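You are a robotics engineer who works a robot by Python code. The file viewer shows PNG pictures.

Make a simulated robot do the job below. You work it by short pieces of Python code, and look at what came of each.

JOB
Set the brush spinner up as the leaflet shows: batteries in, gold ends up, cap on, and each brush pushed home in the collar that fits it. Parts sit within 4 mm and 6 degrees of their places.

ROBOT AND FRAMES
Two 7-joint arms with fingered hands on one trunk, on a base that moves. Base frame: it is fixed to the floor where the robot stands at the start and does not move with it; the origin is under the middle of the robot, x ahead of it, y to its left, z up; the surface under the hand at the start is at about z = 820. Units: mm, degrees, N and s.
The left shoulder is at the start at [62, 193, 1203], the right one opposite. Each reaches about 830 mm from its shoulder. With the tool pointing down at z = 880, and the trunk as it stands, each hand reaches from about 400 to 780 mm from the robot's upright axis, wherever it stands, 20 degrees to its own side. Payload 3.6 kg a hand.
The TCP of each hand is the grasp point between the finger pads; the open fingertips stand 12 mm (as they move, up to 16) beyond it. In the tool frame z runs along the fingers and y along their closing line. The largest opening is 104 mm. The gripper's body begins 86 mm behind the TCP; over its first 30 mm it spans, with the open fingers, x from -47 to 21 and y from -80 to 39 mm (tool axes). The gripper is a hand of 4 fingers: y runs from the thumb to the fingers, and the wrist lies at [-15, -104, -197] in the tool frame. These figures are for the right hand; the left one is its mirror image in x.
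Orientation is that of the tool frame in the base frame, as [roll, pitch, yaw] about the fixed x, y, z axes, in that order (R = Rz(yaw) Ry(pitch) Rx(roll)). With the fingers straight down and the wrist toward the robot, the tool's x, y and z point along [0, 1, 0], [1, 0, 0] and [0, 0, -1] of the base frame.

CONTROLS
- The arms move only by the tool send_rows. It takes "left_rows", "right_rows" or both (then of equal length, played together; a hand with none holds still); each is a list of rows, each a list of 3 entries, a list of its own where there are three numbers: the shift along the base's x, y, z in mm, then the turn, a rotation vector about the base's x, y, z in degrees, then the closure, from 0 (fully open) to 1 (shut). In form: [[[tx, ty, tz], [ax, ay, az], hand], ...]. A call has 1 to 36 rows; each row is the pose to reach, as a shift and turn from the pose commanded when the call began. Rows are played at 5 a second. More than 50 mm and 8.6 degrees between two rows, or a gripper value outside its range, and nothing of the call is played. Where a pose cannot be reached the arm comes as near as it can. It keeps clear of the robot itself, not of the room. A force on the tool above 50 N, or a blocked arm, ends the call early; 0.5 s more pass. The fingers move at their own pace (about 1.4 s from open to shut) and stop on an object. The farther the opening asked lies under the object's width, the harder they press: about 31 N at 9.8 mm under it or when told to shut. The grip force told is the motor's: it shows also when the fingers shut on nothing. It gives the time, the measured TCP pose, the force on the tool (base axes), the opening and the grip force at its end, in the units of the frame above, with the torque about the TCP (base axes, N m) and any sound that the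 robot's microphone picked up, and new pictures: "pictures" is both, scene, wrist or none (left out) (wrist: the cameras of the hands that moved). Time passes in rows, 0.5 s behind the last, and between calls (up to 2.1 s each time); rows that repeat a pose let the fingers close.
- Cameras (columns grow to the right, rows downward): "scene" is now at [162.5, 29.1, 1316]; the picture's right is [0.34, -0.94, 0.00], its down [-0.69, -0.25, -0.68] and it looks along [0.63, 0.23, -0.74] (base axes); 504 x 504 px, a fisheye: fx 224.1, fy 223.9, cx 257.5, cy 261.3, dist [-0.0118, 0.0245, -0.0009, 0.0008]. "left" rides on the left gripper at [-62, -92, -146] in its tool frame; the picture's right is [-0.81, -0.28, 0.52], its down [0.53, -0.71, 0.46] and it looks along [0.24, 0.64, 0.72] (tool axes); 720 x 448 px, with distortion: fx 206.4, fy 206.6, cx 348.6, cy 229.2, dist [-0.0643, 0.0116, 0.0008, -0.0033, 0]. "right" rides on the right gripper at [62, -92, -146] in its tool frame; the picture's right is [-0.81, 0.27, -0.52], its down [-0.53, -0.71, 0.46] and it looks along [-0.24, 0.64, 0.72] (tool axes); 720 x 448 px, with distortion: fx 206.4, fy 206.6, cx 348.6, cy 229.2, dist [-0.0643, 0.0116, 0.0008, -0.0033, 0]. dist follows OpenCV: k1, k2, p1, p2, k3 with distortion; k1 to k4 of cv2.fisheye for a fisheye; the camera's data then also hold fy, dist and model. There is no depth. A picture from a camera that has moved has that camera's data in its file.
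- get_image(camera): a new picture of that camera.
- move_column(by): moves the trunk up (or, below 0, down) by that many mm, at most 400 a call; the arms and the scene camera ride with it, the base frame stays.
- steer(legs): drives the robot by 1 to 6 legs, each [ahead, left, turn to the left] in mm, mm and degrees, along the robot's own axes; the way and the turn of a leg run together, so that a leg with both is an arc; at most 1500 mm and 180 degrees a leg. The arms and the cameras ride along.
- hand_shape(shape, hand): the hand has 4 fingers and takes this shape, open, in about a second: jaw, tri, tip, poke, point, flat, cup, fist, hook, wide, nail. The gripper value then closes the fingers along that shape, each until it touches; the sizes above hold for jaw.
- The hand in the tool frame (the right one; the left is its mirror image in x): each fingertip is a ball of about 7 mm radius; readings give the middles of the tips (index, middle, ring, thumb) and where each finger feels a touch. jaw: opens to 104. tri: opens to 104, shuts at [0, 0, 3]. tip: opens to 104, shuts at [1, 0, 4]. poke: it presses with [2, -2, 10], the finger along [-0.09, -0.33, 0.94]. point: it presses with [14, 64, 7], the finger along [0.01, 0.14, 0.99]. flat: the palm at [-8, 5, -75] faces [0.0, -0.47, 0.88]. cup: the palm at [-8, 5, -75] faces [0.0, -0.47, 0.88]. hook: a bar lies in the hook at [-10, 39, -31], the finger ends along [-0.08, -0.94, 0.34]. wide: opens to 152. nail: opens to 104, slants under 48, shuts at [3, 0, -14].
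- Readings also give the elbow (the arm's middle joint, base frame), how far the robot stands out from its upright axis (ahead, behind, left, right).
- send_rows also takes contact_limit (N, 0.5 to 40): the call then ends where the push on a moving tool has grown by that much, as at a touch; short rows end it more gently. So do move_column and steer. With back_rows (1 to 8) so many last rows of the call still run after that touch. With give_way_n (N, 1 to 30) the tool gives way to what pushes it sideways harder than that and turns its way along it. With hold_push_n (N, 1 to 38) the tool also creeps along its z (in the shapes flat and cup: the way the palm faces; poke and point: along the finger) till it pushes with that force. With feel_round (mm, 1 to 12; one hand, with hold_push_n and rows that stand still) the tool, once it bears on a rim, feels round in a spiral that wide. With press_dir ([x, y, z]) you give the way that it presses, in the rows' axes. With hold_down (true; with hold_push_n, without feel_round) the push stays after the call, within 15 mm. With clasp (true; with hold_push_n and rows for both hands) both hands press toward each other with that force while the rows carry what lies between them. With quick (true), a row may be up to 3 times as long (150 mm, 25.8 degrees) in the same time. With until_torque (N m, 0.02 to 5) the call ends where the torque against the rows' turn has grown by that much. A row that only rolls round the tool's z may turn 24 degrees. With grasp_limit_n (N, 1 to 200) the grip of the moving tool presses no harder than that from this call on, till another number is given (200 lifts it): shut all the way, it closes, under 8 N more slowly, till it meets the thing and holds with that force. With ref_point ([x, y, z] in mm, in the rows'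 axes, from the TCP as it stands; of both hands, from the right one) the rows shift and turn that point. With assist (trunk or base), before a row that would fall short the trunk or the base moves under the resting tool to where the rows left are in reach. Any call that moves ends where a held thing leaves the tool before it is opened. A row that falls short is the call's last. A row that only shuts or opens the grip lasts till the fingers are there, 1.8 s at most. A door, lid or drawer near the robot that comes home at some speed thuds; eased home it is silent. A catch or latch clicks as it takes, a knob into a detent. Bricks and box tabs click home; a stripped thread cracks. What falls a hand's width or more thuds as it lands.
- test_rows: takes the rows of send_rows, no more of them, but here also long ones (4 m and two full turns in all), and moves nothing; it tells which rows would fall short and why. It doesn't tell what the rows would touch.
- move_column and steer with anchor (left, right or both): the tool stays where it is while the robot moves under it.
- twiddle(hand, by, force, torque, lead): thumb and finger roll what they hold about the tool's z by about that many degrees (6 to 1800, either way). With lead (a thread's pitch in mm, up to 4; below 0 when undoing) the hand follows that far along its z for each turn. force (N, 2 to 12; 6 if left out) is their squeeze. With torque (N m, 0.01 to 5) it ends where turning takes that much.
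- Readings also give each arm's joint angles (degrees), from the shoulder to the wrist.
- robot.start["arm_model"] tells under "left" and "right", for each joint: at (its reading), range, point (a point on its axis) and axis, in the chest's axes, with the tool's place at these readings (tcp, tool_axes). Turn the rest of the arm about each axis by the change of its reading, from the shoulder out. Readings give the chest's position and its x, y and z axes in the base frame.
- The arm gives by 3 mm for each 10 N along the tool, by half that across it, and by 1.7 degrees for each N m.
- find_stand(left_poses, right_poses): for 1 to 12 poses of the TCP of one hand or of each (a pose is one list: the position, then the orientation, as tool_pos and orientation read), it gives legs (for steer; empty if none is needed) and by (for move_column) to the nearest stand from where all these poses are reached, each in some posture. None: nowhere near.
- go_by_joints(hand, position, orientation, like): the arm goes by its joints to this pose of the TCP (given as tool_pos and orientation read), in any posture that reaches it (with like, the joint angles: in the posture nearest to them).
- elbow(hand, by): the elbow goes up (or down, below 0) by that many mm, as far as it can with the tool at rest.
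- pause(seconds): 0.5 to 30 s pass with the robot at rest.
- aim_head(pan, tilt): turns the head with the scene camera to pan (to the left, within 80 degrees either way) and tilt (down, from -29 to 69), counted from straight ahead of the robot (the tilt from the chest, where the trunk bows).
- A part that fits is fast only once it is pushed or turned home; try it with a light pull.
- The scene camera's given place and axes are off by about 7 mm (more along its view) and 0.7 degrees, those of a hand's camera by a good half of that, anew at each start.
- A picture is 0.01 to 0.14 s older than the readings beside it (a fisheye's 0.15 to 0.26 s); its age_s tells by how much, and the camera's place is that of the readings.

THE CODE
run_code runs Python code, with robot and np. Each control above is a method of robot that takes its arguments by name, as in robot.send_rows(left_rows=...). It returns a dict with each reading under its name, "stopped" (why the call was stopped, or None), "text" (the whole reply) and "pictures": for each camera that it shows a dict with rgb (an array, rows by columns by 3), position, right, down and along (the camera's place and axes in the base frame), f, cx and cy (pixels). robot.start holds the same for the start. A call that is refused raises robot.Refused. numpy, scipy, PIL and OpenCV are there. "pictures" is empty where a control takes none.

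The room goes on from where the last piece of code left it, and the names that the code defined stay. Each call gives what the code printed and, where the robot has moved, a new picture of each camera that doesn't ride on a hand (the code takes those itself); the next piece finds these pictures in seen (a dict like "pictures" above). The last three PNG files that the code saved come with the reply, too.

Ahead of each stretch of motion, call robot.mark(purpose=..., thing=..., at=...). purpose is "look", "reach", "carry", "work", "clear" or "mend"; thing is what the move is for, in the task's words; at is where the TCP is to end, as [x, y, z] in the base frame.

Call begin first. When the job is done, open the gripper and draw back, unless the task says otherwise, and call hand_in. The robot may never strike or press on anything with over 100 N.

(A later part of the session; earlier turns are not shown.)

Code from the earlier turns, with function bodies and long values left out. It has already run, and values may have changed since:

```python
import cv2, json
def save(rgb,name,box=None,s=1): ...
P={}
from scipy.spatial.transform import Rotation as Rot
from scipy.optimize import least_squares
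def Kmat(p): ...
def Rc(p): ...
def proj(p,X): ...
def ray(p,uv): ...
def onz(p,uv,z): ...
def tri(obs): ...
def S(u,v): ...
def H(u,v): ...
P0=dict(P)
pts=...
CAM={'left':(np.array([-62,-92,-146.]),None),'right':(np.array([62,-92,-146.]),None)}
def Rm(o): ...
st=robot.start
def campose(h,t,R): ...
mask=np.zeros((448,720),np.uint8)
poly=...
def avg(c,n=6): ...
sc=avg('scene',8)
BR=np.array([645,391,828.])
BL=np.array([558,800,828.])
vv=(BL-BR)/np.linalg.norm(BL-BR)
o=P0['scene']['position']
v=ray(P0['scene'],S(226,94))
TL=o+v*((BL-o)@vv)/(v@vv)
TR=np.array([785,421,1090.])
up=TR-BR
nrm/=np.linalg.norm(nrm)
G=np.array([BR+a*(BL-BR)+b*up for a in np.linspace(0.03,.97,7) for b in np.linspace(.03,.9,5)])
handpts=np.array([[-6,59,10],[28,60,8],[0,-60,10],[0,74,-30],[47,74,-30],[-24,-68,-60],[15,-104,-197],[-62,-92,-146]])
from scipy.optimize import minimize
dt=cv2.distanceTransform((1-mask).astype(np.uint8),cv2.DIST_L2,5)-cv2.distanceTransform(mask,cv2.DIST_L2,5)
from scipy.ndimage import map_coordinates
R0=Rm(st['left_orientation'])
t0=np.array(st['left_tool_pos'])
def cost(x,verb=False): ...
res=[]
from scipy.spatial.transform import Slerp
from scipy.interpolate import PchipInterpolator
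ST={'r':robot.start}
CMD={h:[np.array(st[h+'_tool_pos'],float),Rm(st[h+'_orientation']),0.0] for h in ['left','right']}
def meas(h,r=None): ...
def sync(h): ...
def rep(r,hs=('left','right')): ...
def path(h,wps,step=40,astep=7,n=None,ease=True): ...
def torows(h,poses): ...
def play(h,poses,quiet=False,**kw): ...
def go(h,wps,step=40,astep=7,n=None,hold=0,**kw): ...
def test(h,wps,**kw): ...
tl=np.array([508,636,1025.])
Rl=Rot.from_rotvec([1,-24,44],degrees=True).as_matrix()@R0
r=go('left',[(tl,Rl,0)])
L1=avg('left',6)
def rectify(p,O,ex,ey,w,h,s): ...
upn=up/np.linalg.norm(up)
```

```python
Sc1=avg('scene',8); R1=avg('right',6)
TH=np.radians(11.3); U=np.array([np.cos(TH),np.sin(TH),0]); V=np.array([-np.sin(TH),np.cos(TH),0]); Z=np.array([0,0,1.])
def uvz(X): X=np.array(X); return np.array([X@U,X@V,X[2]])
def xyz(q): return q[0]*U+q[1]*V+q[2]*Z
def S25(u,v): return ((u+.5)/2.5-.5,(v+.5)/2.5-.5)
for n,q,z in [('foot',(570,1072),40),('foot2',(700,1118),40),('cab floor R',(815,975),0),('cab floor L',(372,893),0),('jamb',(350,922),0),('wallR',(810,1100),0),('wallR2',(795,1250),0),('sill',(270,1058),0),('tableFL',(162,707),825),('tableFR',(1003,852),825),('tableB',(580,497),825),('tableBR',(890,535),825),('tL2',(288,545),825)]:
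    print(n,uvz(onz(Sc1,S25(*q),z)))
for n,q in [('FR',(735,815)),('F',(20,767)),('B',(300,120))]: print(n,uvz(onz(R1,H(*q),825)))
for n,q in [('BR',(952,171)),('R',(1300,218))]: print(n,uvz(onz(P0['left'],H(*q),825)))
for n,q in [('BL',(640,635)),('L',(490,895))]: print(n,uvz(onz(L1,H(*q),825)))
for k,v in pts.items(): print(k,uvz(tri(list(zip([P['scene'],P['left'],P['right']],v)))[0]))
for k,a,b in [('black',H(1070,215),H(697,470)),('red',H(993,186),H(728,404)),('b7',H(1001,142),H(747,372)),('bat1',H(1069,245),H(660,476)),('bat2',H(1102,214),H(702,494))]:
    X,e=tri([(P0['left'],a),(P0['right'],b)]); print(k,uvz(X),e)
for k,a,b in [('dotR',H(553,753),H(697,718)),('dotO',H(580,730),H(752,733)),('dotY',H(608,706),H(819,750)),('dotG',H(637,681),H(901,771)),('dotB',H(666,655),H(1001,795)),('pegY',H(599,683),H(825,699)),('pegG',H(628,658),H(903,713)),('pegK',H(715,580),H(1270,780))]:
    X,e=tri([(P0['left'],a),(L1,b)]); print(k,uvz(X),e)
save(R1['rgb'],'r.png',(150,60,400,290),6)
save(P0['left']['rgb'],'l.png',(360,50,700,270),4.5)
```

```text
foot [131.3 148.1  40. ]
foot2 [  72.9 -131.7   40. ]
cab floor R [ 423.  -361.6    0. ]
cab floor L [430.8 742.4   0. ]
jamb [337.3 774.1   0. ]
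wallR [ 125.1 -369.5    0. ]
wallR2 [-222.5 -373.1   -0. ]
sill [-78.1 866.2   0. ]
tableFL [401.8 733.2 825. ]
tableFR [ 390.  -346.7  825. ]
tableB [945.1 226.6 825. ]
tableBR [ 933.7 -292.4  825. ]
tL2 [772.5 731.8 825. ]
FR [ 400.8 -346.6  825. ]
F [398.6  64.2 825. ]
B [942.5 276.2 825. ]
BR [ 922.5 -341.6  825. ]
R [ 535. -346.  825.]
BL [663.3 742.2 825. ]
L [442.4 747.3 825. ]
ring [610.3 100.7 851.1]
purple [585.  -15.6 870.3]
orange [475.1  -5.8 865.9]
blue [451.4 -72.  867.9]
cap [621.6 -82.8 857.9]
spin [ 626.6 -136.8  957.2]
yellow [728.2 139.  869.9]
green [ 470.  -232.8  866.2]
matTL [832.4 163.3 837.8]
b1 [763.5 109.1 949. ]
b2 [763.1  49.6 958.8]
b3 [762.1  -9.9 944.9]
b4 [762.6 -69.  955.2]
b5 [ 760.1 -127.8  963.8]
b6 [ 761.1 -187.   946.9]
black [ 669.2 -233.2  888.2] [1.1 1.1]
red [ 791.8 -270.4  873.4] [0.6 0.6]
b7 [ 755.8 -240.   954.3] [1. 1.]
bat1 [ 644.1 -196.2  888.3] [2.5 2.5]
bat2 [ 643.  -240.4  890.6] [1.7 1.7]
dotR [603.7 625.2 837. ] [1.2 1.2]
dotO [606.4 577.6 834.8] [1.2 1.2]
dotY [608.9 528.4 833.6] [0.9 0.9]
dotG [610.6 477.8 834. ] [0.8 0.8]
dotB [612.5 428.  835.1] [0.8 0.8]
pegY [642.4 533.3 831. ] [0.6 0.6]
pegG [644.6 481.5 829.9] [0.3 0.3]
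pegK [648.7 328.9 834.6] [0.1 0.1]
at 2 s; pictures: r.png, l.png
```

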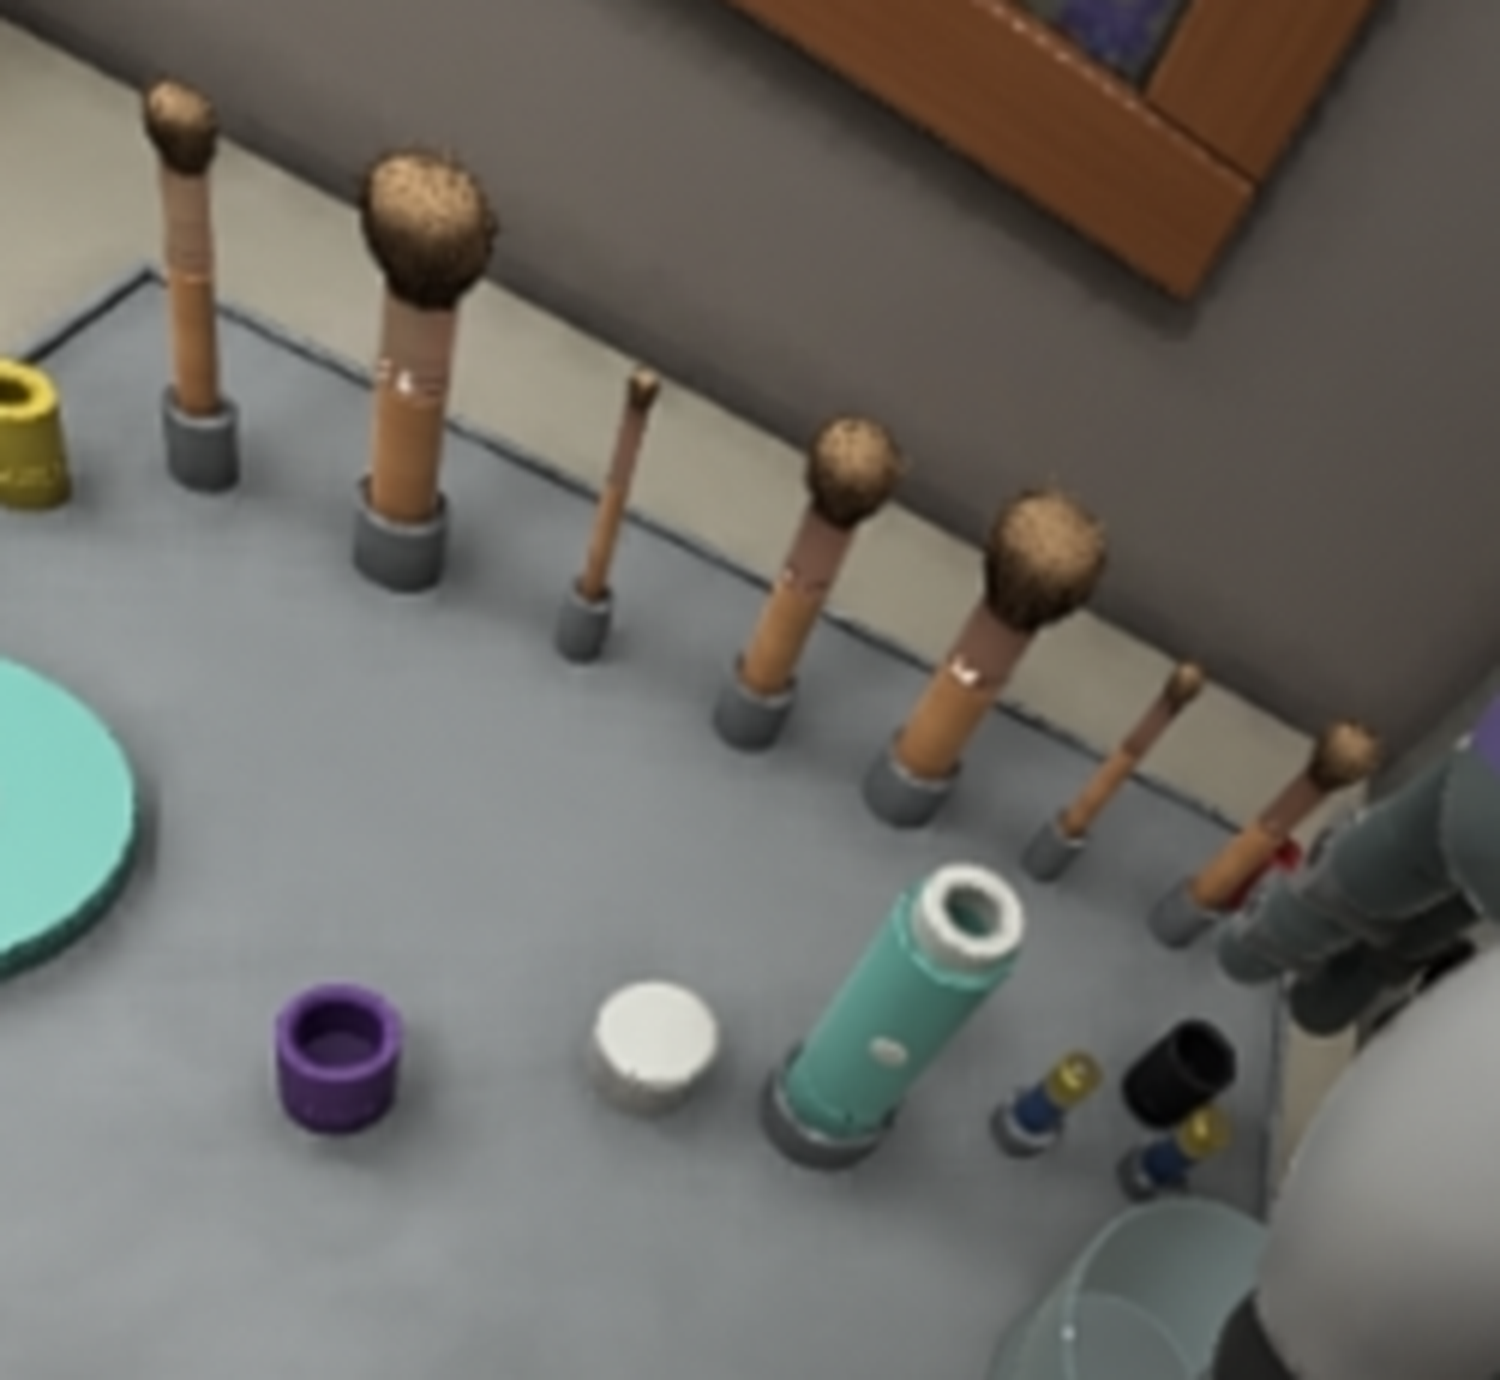

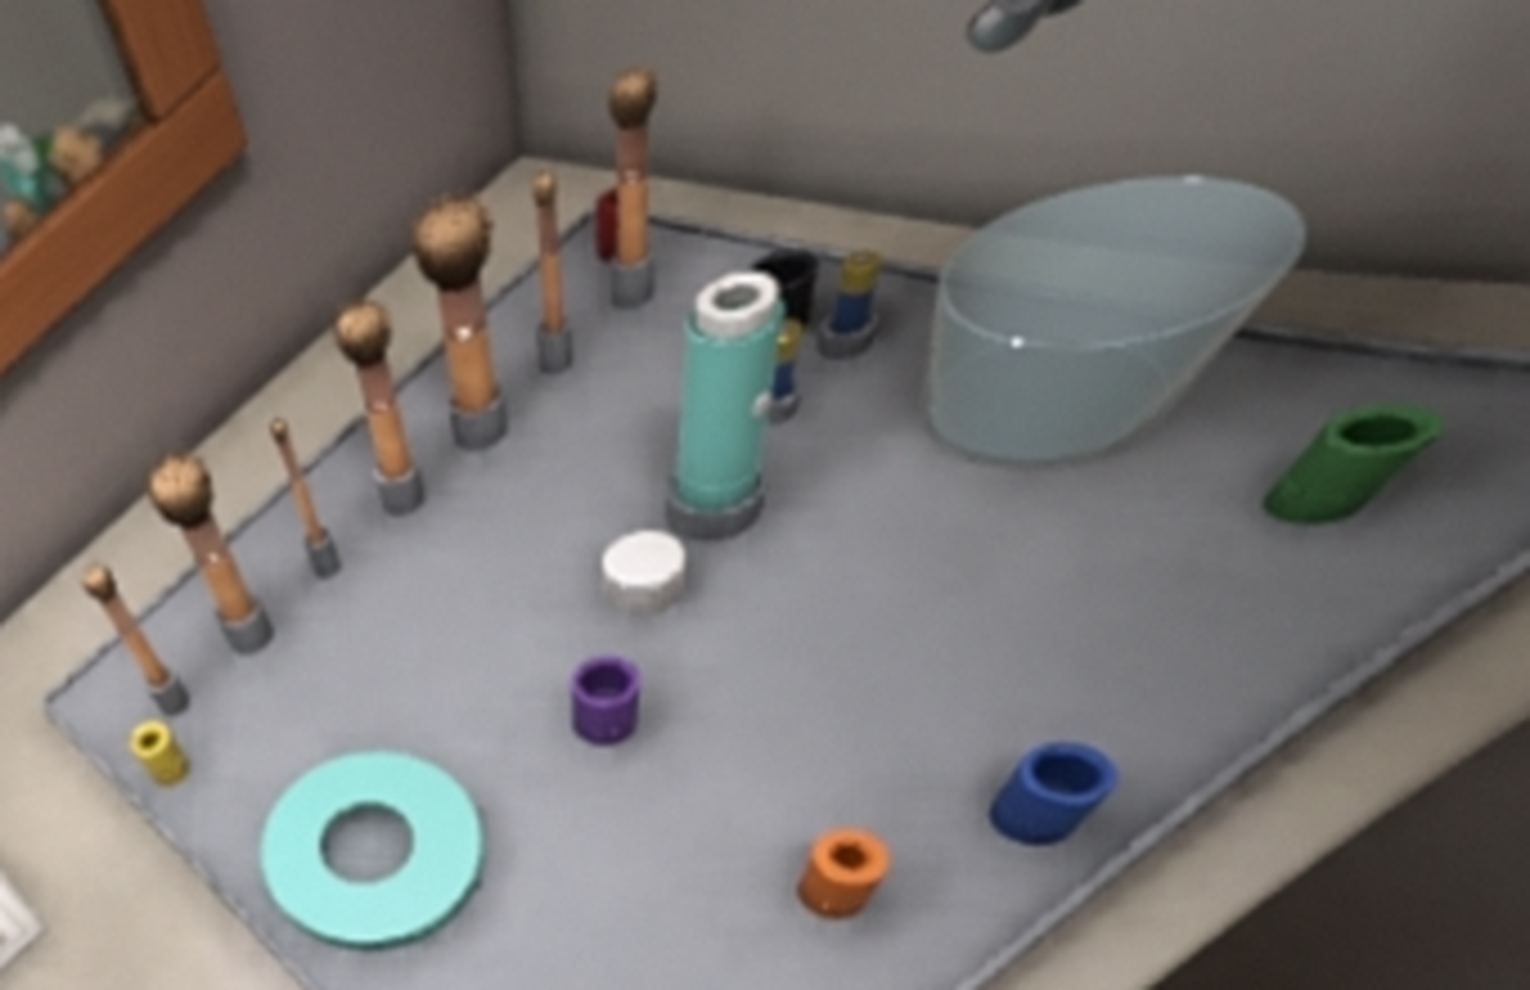

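```python
def vline(obs):
    A=[];b=[]
    for p,uv in obs:
        d=ray(p,uv); n=np.array([-d[1],d[0]]); n/=np.linalg.norm(n); A.append(n); b.append(n@p['position'][:2])
    x=np.linalg.lstsq(np.array(A),np.array(b),rcond=None)[0]; return uvz([x[0],x[1],0]),np.array(A)@x-b
print('corner',vline([(P0['left'],H(951,160)),(P0['left'],H(939,20)),(R1,H(800,342)),(R1,H(1140,18)),(Sc1,S25(1000,320)),(Sc1,S25(1036,175))]))
print('mirror corner',uvz(tri([(P0['left'],H(829,165)),(R1,H(697,218)),(Sc1,S25(830,437))])[0]))
for z in (300,450,550): print('knee',z,onz(Sc1,S25(490,1220),z),onz(Sc1,S25(690,1230),z))
save(Sc1['rgb'],'s.png',(330,120,490,280),8)
save(Sc1['rgb'],'s2.png',(130,380,360,504),6)
t,R=meas('right')
im=cv2.resize(Sc1['rgb'].astype(np.uint8),None,fx=8,fy=8,interpolation=cv2.INTER_CUBIC)
for q in [[-15,-104,-197],[-65,-104,-197],[35,-104,-197],[0,0,0],[62,-92,-146],[0,-59,2],[6,58,3],[24,-68,-80],[24,0,-100]]:
    uv=(proj(Sc1,t+R@np.array(q))[0]+.5)*8; cv2.circle(im,(int(uv[0]),int(uv[1])),6,(255,0,0),-1); cv2.putText(im,str(q),(int(uv[0])+8,int(uv[1])),0,.6,(255,255,0),2)
save(im,'s.png',(330*8,120*8,490*8,280*8))
```

```text
corner (array([ 950.1, -370.2,    0. ]), array([-0. ,  1.9, -4.8, -5.3,  2.6,  5.7]))
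mirror corner [ 938.6 -151.5  974.4]
knee 300 [-190.4  160.5  300. ] [ -82.  -135.9  300. ]
knee 450 [-138.3  141.1  450. ] [ -45.9 -111.5  450. ]
knee 550 [-103.5  128.1  550. ] [-21.8 -95.3 550. ]
at 2 s; pictures: s2.png, s.png
```

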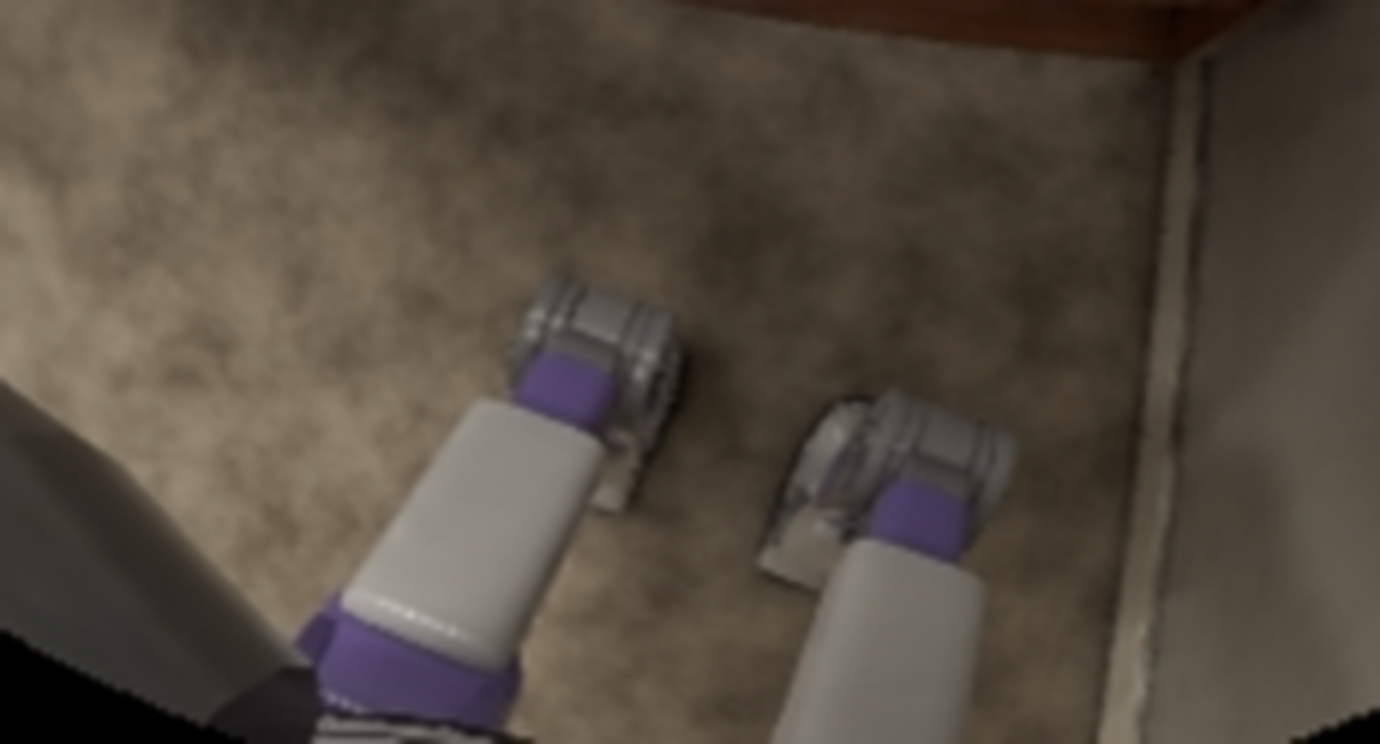

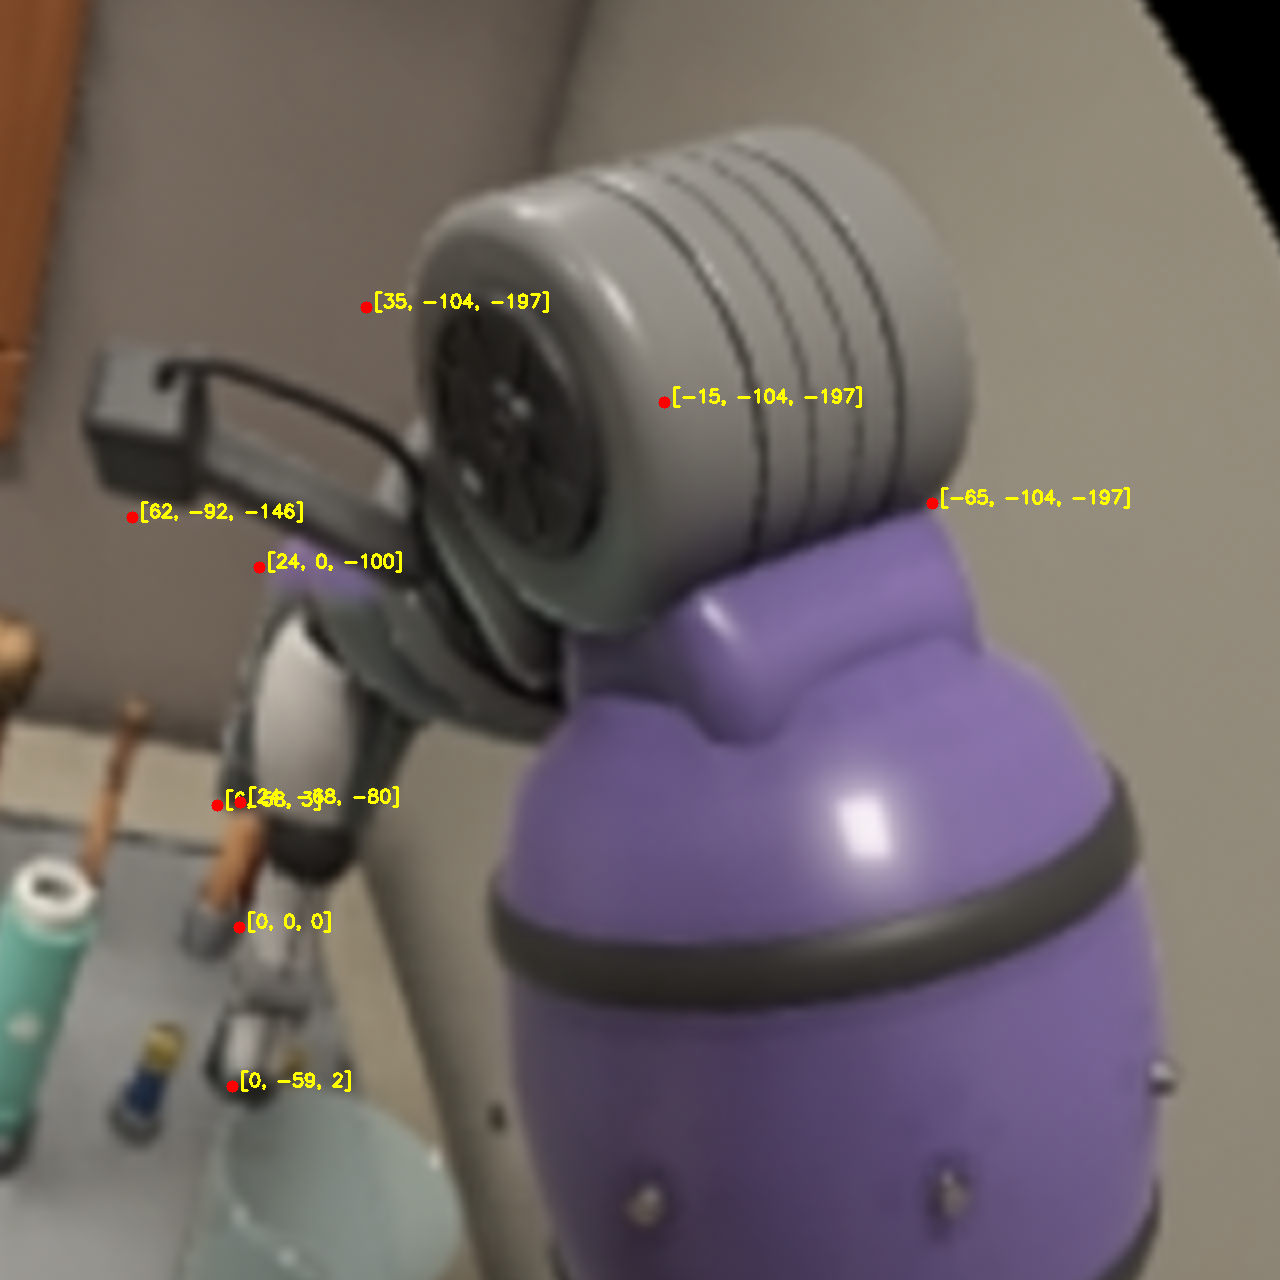

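```python
t,R=meas('left'); print(R.T@(L1['position']-t), np.round(R.T@Rc(L1),3).tolist())
t,R=meas('right'); print(R.T@(R1['position']-t))
AM=robot.start['arm_model']
def fk(h,q):
    m=AM[h]; Rr=np.eye(3); tt=np.zeros(3); pts_=[]
    for i in range(7):
        a=np.array(m['axis'][i]); p=np.array(m['point'][i]); pts_.append(Rr@p+tt)
        Ri=Rot.from_rotvec(a*np.radians(q[i]-m['at'][i])).as_matrix()
        tt=tt+Rr@(p-Ri@p); Rr=Rr@Ri
    return Rr@np.array(m['tcp'])+tt, Rr@np.array(m['tool_axes']).T, np.array(pts_)
CA=np.array(ST['r']['chest axes']).T; CP=np.array(ST['r']['chest position'])
for h in ['left','right']:
    p,Rr,pp=fk(h,ST['r'][h+'_joint angles']); print(CP+CA@p,ST['r'][h+'_tool_pos'],CP+CA@pp[3],ST['r'][h+'_elbow'])
def Rz(a): return Rot.from_euler('z',a,degrees=True).as_matrix()
RD=np.array([[0,1,0],[1,0,0],[0,0,-1.]]).T
def Rt(yaw,lean=0,pitch=0):
    # yaw relative to the table; lean>0: body of the hand toward tool -x ; pitch>0: body toward tool -y
    return Rz(np.degrees(TH)+yaw)@RD@Rot.from_euler('y',lean,degrees=True).as_matrix()@Rot.from_euler('x',-pitch,degrees=True).as_matrix()
print(uvz(Rt(0,10)@[0,0,-100]),uvz(Rt(0,0,10)@[0,0,-100]))
def ik(h,p,R,cp,ca,q0=None,wq=0.02):
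    pc=ca.T@(p-cp); Rc_=ca.T@R; rg=np.array(AM[h]['range']); mid=rg.mean(1); half=(rg[:,1]-rg[:,0])/2
    def f(q):
        a,b,_=fk(h,q); return np.r_[a-pc,Rot.from_matrix(b@Rc_.T).as_rotvec(degrees=True)*3,((q-mid)/half)**4*1.0]
    r=least_squares(f,np.clip(q0 if q0 is not None else [40,30,0,80,0,-60,30],rg[:,0]+1,rg[:,1]-1),bounds=(rg[:,0],rg[:,1]),max_nfev=60)
    return r.x,np.linalg.norm(r.fun[:6]),cp+ca@fk(h,r.x)[2][3]
def stand(u,v,hd,dz=0):
    Rh=Rz(np.degrees(TH)+hd); c=xyz([u,v,0]); return c+Rh@(CP-[1.8,2.8,0])+[0,0,dz],Rh@CA
KEY={'red':((792,-271,858),(0,6)),'black':((680,-245,858),(-20,0)),'green':((470,-233,858),(-20,0)),'blue':((451,-72,858),(-20,0)),'orange':((475,-6,858),(-10,0)),'b7':((758,-243,960),(-10,0)),'b1':((763,109,960),(0,0)),'bowl':((560,-235,960),(-20,0)),
'pegR':((638,630,858),(45,0)),'pegRhi':((638,630,980),(45,0)),'pegK':((648,329,858),(20,0)),'bowlP':((520,600,880),(50,0)),'ringP':((520,600,930),(50,0)),'sock':((520,375,960),(35,0)),'batt':((520,375,1030),(35,0))}
for s_ in [(200,290,20,0),(230,280,15,0),(200,270,25,0),(200,350,20,0)]:
    cp,ca=stand(*s_); print(s_,'shoulder',uvz(cp+ca@[20,-192.6,0]))
    for k,(q,o) in KEY.items():
        j,e,el=ik('right',xyz(q),Rt(*o),cp,ca); print('  ',k,j.round(0),round(e,1),uvz(el).round(0))
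```

```text
[ -63.3  -91.9 -147.3] [[-0.81, 0.534, 0.243], [-0.276, -0.713, 0.645], [0.518, 0.455, 0.724]]
[  60.9  -90.8 -147.5]
[ 508.4  638.9 1022.1] [509.1, 637.9, 1024.0] [ 113.4  457.6 1040.6] [114.2, 458.1, 1042.0]
[ 543.5  -55.5 1036.8] [541.7, -55.3, 1038.0] [ 317.1 -225.2 1021.9] [316.2, -226.7, 1022.3]
[  0.  -17.4  98.5] [-17.4  -0.   98.5]
(200, 290, 20, 0) shoulder [ 323.9  128.4 1202. ]
   red [ 33.  65.  22.  38.  79. -61. -40.] 0.0 [ 463. -126. 1084.]
   black [ -8.  43.  56.  92.  49. -65.   4.] 0.0 [ 308. -123. 1015.]
   green [-23.  11.  79. 115.  61. -70. -16.] 0.0 [149. -30. 996.]
   blue [-39.  -2.  58. 144.  46. -57.   8.] 6.7 [  69.   23. 1053.]
   orange [-47.  10.  47. 144.  46. -46.  13.] 29.0 [  84.  -37. 1088.]
   b7 [  2.  61.  53.  81.  60. -72.  -3.] 0.0 [ 389. -151. 1077.]
   b1 [ 37.  54.   0. 123.  37. -93.  42.] 0.0 [ 472.  -86. 1028.]
   bowl [-27.  32.  82. 116.  63. -78.   4.] 0.0 [ 208. -117. 1045.]
   pegR [ 84.  -2. -77.  76.  28. -70.  52.] 0.0 [ 564.  256. 1047.]
   pegRhi [110.   1. -89.  83.  53. -72.  62.] 0.0 [ 608.  258. 1176.]
   pegK [ 53.  41. -52. 129.  16. -90.  61.] 0.0 [514.   0. 989.]
   bowlP [ 82.   1. -83. 101.  25. -85.  63.] 0.0 [ 563.  242. 1035.]
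   ringP [105.   1. -95. 105.  43. -79.  79.] 0.0 [ 604.  257. 1146.]
   sock [111.  31. -97. 144.  49. -94.  98.] 17.9 [ 635.   98. 1180.]
   batt [130.  31. -94. 144.  68. -88. 100.] 18.3 [ 627.   94. 1273.]
(230, 280, 15, 0) shoulder [ 339.3  108.2 1202. ]
   red [ 25.  64.  20.  54.  81. -59. -31.] 0.0 [ 439. -159. 1073.]
   black [-10.  45.  51.  99.  49. -63.  10.] 0.0 [ 300. -146. 1023.]
   green [-23.  11.  76. 120.  61. -70. -15.] 0.0 [148. -31. 996.]
   blue [-44.  -1.  54. 144.  50. -51.   4.] 18.1 [  69.   17. 1073.]
   orange [-55.  17.  40. 144.  42. -33.  17.] 40.1 [  91.  -69. 1130.]
   b7 [ -2.  63.  48.  89.  63. -70.   3.] 0.0 [ 378. -180. 1086.]
   b1 [ 47.  58. -17. 127.  39. -92.  51.] 0.0 [ 494. -119. 1051.]
   bowl [-27.  33.  79. 121.  63. -79.   6.] 0.0 [ 205. -127. 1044.]
   pegR [ 89. -10. -86.  73.  32. -68.  58.] 0.0 [ 581.  256. 1069.]
   pegRhi [110.  -8. -90.  80.  53. -72.  64.] 0.0 [ 613.  259. 1178.]
   pegK [ 57.  34. -59. 129.  13. -94.  62.] 0.0 [529.   2. 977.]
   bowlP [ 90.  -8. -93.  98.  31. -81.  72.] 0.0 [ 587.  248. 1072.]
   ringP [103.  -9. -94. 101.  41. -81.  78.] 0.0 [ 606.  258. 1135.]
   sock [ 119.   18. -104.  144.   50.  -92.  109.] 11.6 [ 652.  119. 1216.]
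   batt [ 139.   19. -100.  144.   69.  -81.  109.] 12.6 [ 629.  109. 1322.]
(200, 270, 25, 0) shoulder [ 337.5  119.8 1202. ]
   red [ 10.  63.  41.  48.  80. -60. -35.] 0.0 [ 449. -144. 1075.]
   black [-13.  38.  63.  96.  48. -66.   5.] 0.0 [ 308. -126. 1011.]
   green [-24.   5.  83. 117.  62. -69. -16.] 0.0 [150. -28. 998.]
   blue [-46.  -7.  57. 144.  47. -49.  10.] 11.9 [  68.    9. 1087.]
   orange [-52.   4.  46. 144.  46. -39.  12.] 34.5 [  86.  -44. 1112.]
   b7 [-11.  57.  65.  86.  61. -72.  -1.] 0.0 [ 385. -164. 1077.]
   b1 [ 26.  69.   2. 126.  43. -85.  56.] 0.0 [ 489. -131. 1090.]
   bowl [-29.  25.  87. 119.  63. -79.   4.] 0.0 [ 210. -117. 1041.]
   pegR [ 83.   0. -73.  76.  26. -72.  52.] 0.0 [ 570.  256. 1043.]
   pegRhi [106.   3. -83.  83.  48. -76.  61.] 0.0 [ 614.  260. 1155.]
   pegK [ 51.  42. -50. 130.  15. -92.  64.] 0.0 [533.  -2. 989.]
   bowlP [ 87.   3. -86. 100.  28. -84.  69.] 0.0 [ 583.  247. 1056.]
   ringP [106.   3. -96. 104.  43. -79.  81.] 0.0 [ 612.  262. 1151.]
   sock [ 119.   30. -104.  144.   51.  -91.  107.] 17.8 [ 651.  120. 1215.]
   batt [ 136.   31. -100.  144.   70.  -85.  105.] 18.3 [ 635.  109. 1301.]
(200, 350, 20, 0) shoulder [ 323.9  188.4 1202. ]
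   red [ 59.  67.  14.  11.  72. -58. -60.] 18.8 [ 505.  -55. 1125.]
   black [ -4.  47.  59.  77.  54. -63.  -9.] 0.0 [ 333.  -70. 1025.]
   green [-22.  19.  83. 101.  65. -70. -24.] 0.0 [ 174.   -2. 1003.]
   blue [-31.  -1.  69. 136.  54. -64.  -3.] 0.0 [  93.   83. 1018.]
   orange [-33.   0.  60. 143.  49. -63.  -1.] 0.0 [  93.   75. 1024.]
   b7 [  8.  66.  52.  63.  63. -71. -17.] 0.0 [ 412.  -92. 1094.]
   b1 [ 23.  60.  14. 120.  45. -84.  37.] 0.0 [ 438.  -62. 1052.]
   bowl [-25.  37.  85. 101.  65. -77.  -6.] 0.0 [ 229.  -70. 1052.]
   pegR [ 78.   9. -72.  92.  25. -76.  50.] 0.0 [ 570.  258. 1021.]
   pegRhi [105.  11. -83.  98.  48. -78.  62.] 0.0 [ 624.  262. 1149.]
   pegK [ 34.  42. -30. 134.  16. -87.  47.] 0.0 [452.  23. 969.]
   bowlP [ 84.  11. -87. 115.  26. -86.  68.] 0.0 [ 587.  250. 1043.]
   ringP [103.  10. -95. 118.  40. -83.  81.] 0.0 [ 620.  266. 1136.]
   sock [ 125.   41. -108.  144.   60.  -79.   92.] 47.9 [ 623.  103. 1239.]
   batt [ 144.   42. -107.  144.   80.  -75.   89.] 46.2 [ 598.   90. 1318.]
at 2 s; pictures: none, as the robot has not moved
```

```python
for s_ in [(116,290,20,0),(125,290,15,0)]:
    cp,ca=stand(*s_); print(s_,'shoulder',uvz(cp+ca@[20,-192.6,0]))
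    for k,(q,o) in KEY.items():
        j,e,el=ik('right',xyz(q),Rt(*o),cp,ca); print('  ',k,j.round(0),round(e,1),uvz(el).round(0))
for s_ in [(150,150,10,0),(140,130,10,0)]:
    cp,ca=stand(*s_)
    for z in (858,1000):
        j,e,el=ik('right',xyz((792,-271,z)),Rt(0,6),cp,ca); print(s_,j.round(0),round(e,1),uvz(el).round(0))
Rp=RD@Rot.from_euler('x',-45,degrees=True).as_matrix(); tp=np.array([310,270,930.])
print(ik('left',tp,Rp,CP,CA))
print(test('left',[(tp,Rp,0.4)]))
```

```text
(116, 290, 20, 0) shoulder [ 239.9  128.4 1202. ]
   red [ 74.  60.   9.  11.  58. -52. -51.] 25.7 [ 460.  -81. 1124.]
   black [ 10.  53.  41.  76.  47. -62.   5.] 0.0 [ 306. -124. 1028.]
   green [-18.  23.  71. 110.  54. -69.  -5.] 0.0 [119. -74. 995.]
   blue [-25.  12.  54. 141.  34. -71.  20.] 0.0 [ 65. -30. 995.]
   orange [-28.  24.  42. 144.  30. -69.  30.] 4.9 [  94.  -79. 1018.]
   b7 [ 37.  71.  15.  57.  64. -64.  -7.] 0.0 [ 386. -135. 1116.]
   b1 [ 54.  48.  -8. 102.  34. -89.  32.] 0.0 [ 438.  -42. 1029.]
   bowl [-22.  46.  73. 106.  58. -76.  11.] 0.0 [ 193. -147. 1059.]
   pegR [ 94.  -3. -83.  57.  43. -56.  43.] 0.0 [ 497.  269. 1092.]
   pegRhi [108.   0. -83.  66.  55. -66.  45.] 0.0 [ 521.  261. 1165.]
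   pegK [ 50.  31. -34. 113.  17. -85.  40.] 0.0 [421.  41. 962.]
   bowlP [ 91.   6. -85.  92.  35. -72.  59.] 0.0 [ 510.  225. 1076.]
   ringP [ 94.   5. -80.  95.  39. -78.  57.] 0.0 [ 516.  228. 1093.]
   sock [ 77.  38. -60. 138.  36. -99.  63.] 0.0 [ 500.   39. 1051.]
   batt [112.  43. -81. 138.  57. -89.  78.] 0.0 [ 538.   31. 1193.]
(125, 290, 15, 0) shoulder [ 234.3  118.2 1202. ]
   red [ 80.  55.   8.  11.  53. -53. -50.] 23.8 [ 458.  -87. 1124.]
   black [ 17.  54.  31.  77.  46. -62.   7.] 0.0 [ 303. -133. 1028.]
   green [-17.  27.  65. 112.  52. -68.  -2.] 0.0 [113. -85. 997.]
   blue [-23.  17.  48. 142.  31. -72.  23.] 0.0 [ 65. -42. 993.]
   orange [-30.  37.  35. 144.  27. -66.  41.] 6.9 [ 108. -122. 1046.]
   b7 [ 53.  61.  13.  58.  49. -72. -10.] 0.0 [ 397. -123. 1086.]
   b1 [ 60.  44. -16. 101.  33. -89.  32.] 0.0 [ 439.  -43. 1028.]
   bowl [-20.  50.  67. 108.  58. -75.  14.] 0.0 [ 187. -160. 1067.]
   pegR [ 92. -11. -81.  52.  42. -55.  39.] 0.0 [ 482.  273. 1088.]
   pegRhi [109.  -7. -86.  61.  58. -63.  44.] 0.0 [ 511.  263. 1173.]
   pegK [ 57.  29. -45. 111.  19. -84.  44.] 0.0 [431.  30. 974.]
   bowlP [ 88.  -1. -84.  88.  34. -72.  55.] 0.0 [ 496.  223. 1066.]
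   ringP [102.  -0. -90.  92.  45. -71.  62.] 0.0 [ 519.  226. 1130.]
   sock [ 98.  37. -83. 135.  42. -88.  75.] 0.0 [ 524.   27. 1126.]
   batt [117.  37. -87. 136.  58. -85.  80.] 0.0 [ 534.   28. 1215.]
(150, 150, 10, 0) [ 54.  51.  -6.  62.  58. -60.  -8.] 0.0 [ 405. -246. 1041.]
(150, 150, 10, 0) [ 67.  61. -12.  71.  63. -75.   1.] 0.0 [ 415. -274. 1103.]
(140, 130, 10, 0) [ 56.  49.  -8.  63.  55. -60.  -5.] 0.0 [ 403. -258. 1039.]
(140, 130, 10, 0) [ 69.  58. -12.  72.  59. -76.   2.] 0.0 [ 416. -283. 1097.]
(array([-37.2,  15.1,  19.8, 144. ,  10.3,  -0.2,  14.7]), np.float64(8.7606091260935), array([-188.5,  284.5, 1038.4]))
left hand would fall short: row 10, 11, 12, 13 (row 10: joint 4 at its end (1 is at the shoulder); short by 32.0 mm and 3.0 degrees; the last pose is in reach with the trunk moved by 50.0 mm; with assist the robot looks for a place from which the rows are in reach)
left fingertips at the last pose, as now bent (base frame): [[354.0, 265.0, 969.0], [355.0, 282.0, 969.0], [353.0, 299.0, 972.0], [270.0, 270.0, 887.0]]
at 2 s; pictures: scene
```

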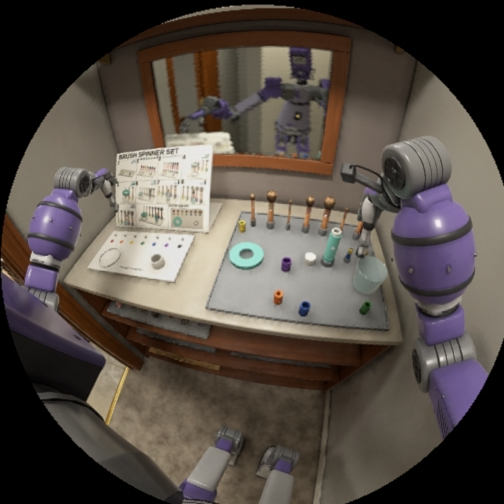

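```python
tp=np.array([295,268,865.]); wp=[([365,420,955],None,None),(tp,Rp,0.4)]
Rmid=Slerp([0,1],Rot.from_matrix([CMD['left'][1],Rp]))(0.6).as_matrix(); wp[0]=(wp[0][0],Rmid,0.25)
print(ik('left',tp,Rp,CP,CA))
tx=test('left',wp); print(tx)
if tx.startswith('every'):
    robot.mark(purpose='clear',thing='left hand, away from the leaflet',at=list(tp))
    r=go('left',wp); print(r['stands out'])
    L2=avg('left',4); save(L2['rgb'],'l.png',None,2)
```

```text
(array([-36.1,  12. ,  14.4, 134.6,   5.4,   7. ,  13.3]), np.float64(0.0075762637550667745), array([-189.4,  265.7, 1030.7]))
every row is in reach
left fingertips at the last pose, as now bent (base frame): [[339.0, 263.0, 904.0], [340.0, 280.0, 904.0], [338.0, 297.0, 907.0], [255.0, 268.0, 822.0]]
t 5.6 stopped None []
  left [293.1, 266.3, 866.1] [135.0, 0.2, 90.0] F [-0.6, -0.9, 0.5] T [0.0, -0.02, -0.01] w 62.3 g 0.0 elb [-190.8, 278.0, 1037.9]
[619.0, 260.0, 350.0, 291.0]
at 6 s; pictures: scene, l.png
```

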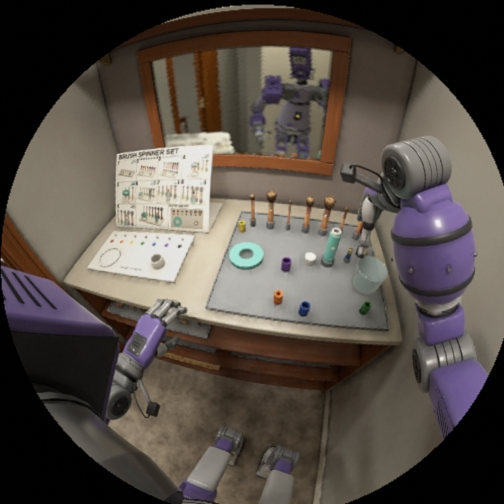

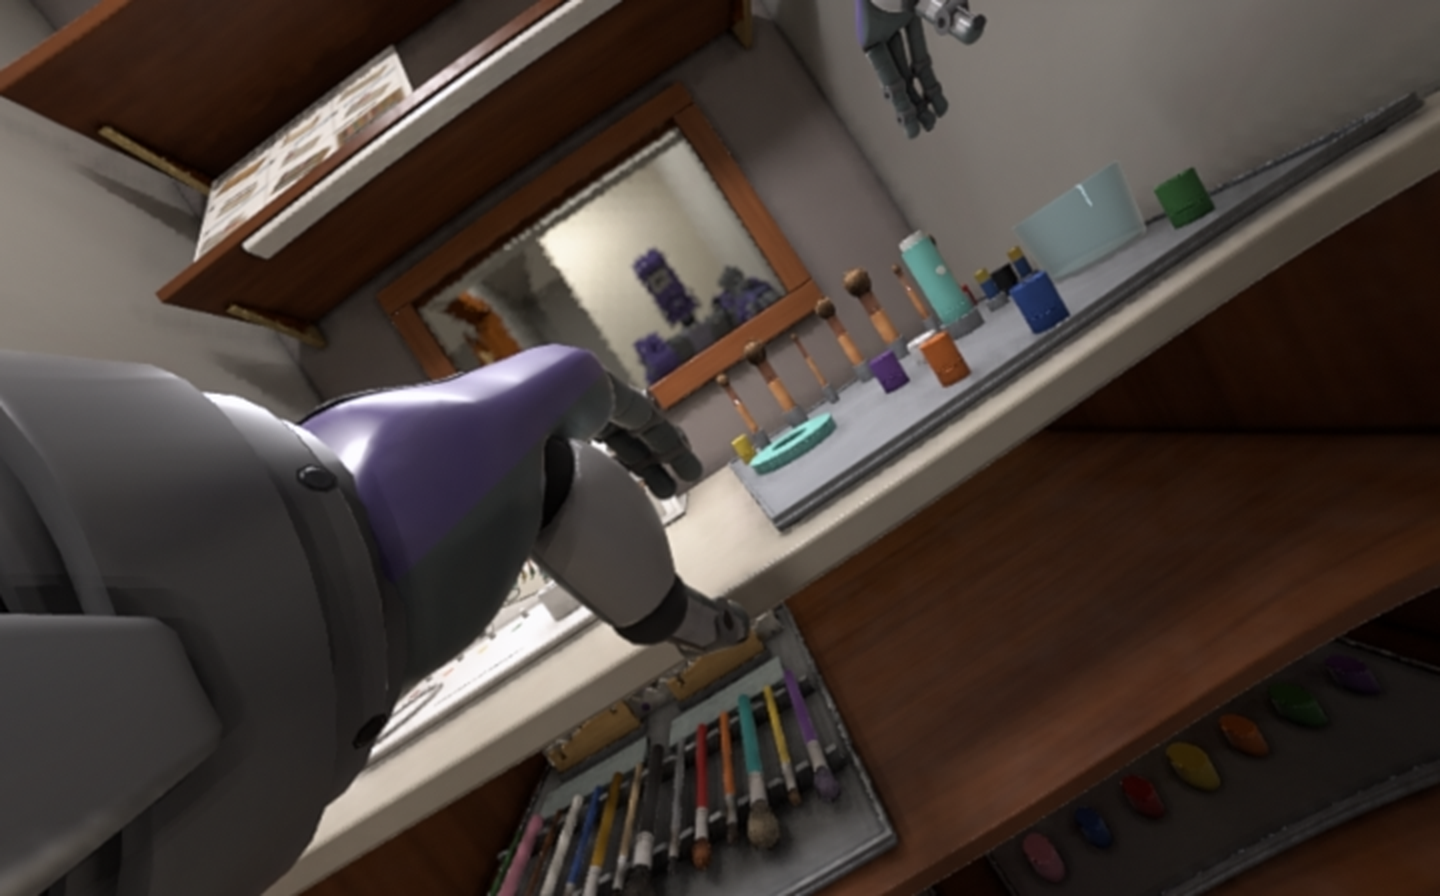

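```python
d=ray(L2,H(160,297)); print('shelf corner',uvz(L2['position']+d*((745-L2['position']@V)/(d@V))))
Sc2=avg('scene',4)
def drive(u,v,hd,**kw):
    x,y,h=ST['r']['robot x, y, heading']; D=xyz([u,v,0])-[x,y,0]; th=np.degrees(TH)+hd-h
    d=Rz(-(h+th/2))@D/np.sinc(th/360)
    r=robot.steer(legs=[[float(d[0]),float(d[1]),float(th)]],**kw); rep(r); 
    x,y,h=r['robot x, y, heading']; print('stand',uvz([x,y,0]),h-np.degrees(TH),r['stands out'],r['chest position'])
    sync('left'); sync('right'); return r
robot.mark(purpose='reach',thing='red collar',at=list(xyz([792,-271,858])))
r=drive(112,110,10)
r=robot.hand_shape(shape='tri',hand='right'); rep(r); print(r['right_fingertips'])
R2=avg('right',6); Sc3=avg('scene',6); L3=avg('left',4)
save(R2['rgb'],'r.png',None,2); save(L3['rgb'],'l.png',None,2)
```

```text
shelf corner [ 756.2  745.  1532.7]
t 7.5 stopped None []
  left [258.7, 481.4, 866.3] [135.2, 0.3, 111.3] F [-0.6, 0.1, -0.2] T [0.05, -0.02, -0.03] w 62.7 g 0.1 elb [-194.4, 313.8, 1035.8]
  right [610.4, 269.8, 1037.7] [180.0, 0.0, 111.3] F [0.7, 0.3, -0.3] T [0.02, 0.01, -0.03] w 103.7 g 0.1 elb [461.2, 27.8, 1023.3]
stand [103.3 107.8   0. ] 10.299999999999999 [619.0, 260.0, 351.0, 290.0] [125.2, 141.5, 1212.6]
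t 8.4 stopped None []
  left [258.6, 481.5, 866.4] [135.1, 0.3, 111.4] F [0.8, -1.0, 0.6] T [0.02, -0.01, -0.01] w 62.7 g 0.2 elb [-194.4, 313.8, 1035.8]
  right [610.3, 269.9, 1037.8] [180.0, 0.0, 111.3] F [-0.7, -0.4, 0.3] T [-0.01, 0.0, -0.02] w 101.9 g 0.2 elb [461.2, 27.8, 1023.3]
[[8.8, 58.2, 3.1], [-9.0, 58.6, 4.6], [-25.7, -7.0, -51.0], [0.4, -60.5, 2.0]]
at 8 s; pictures: scene, r.png, l.png
```

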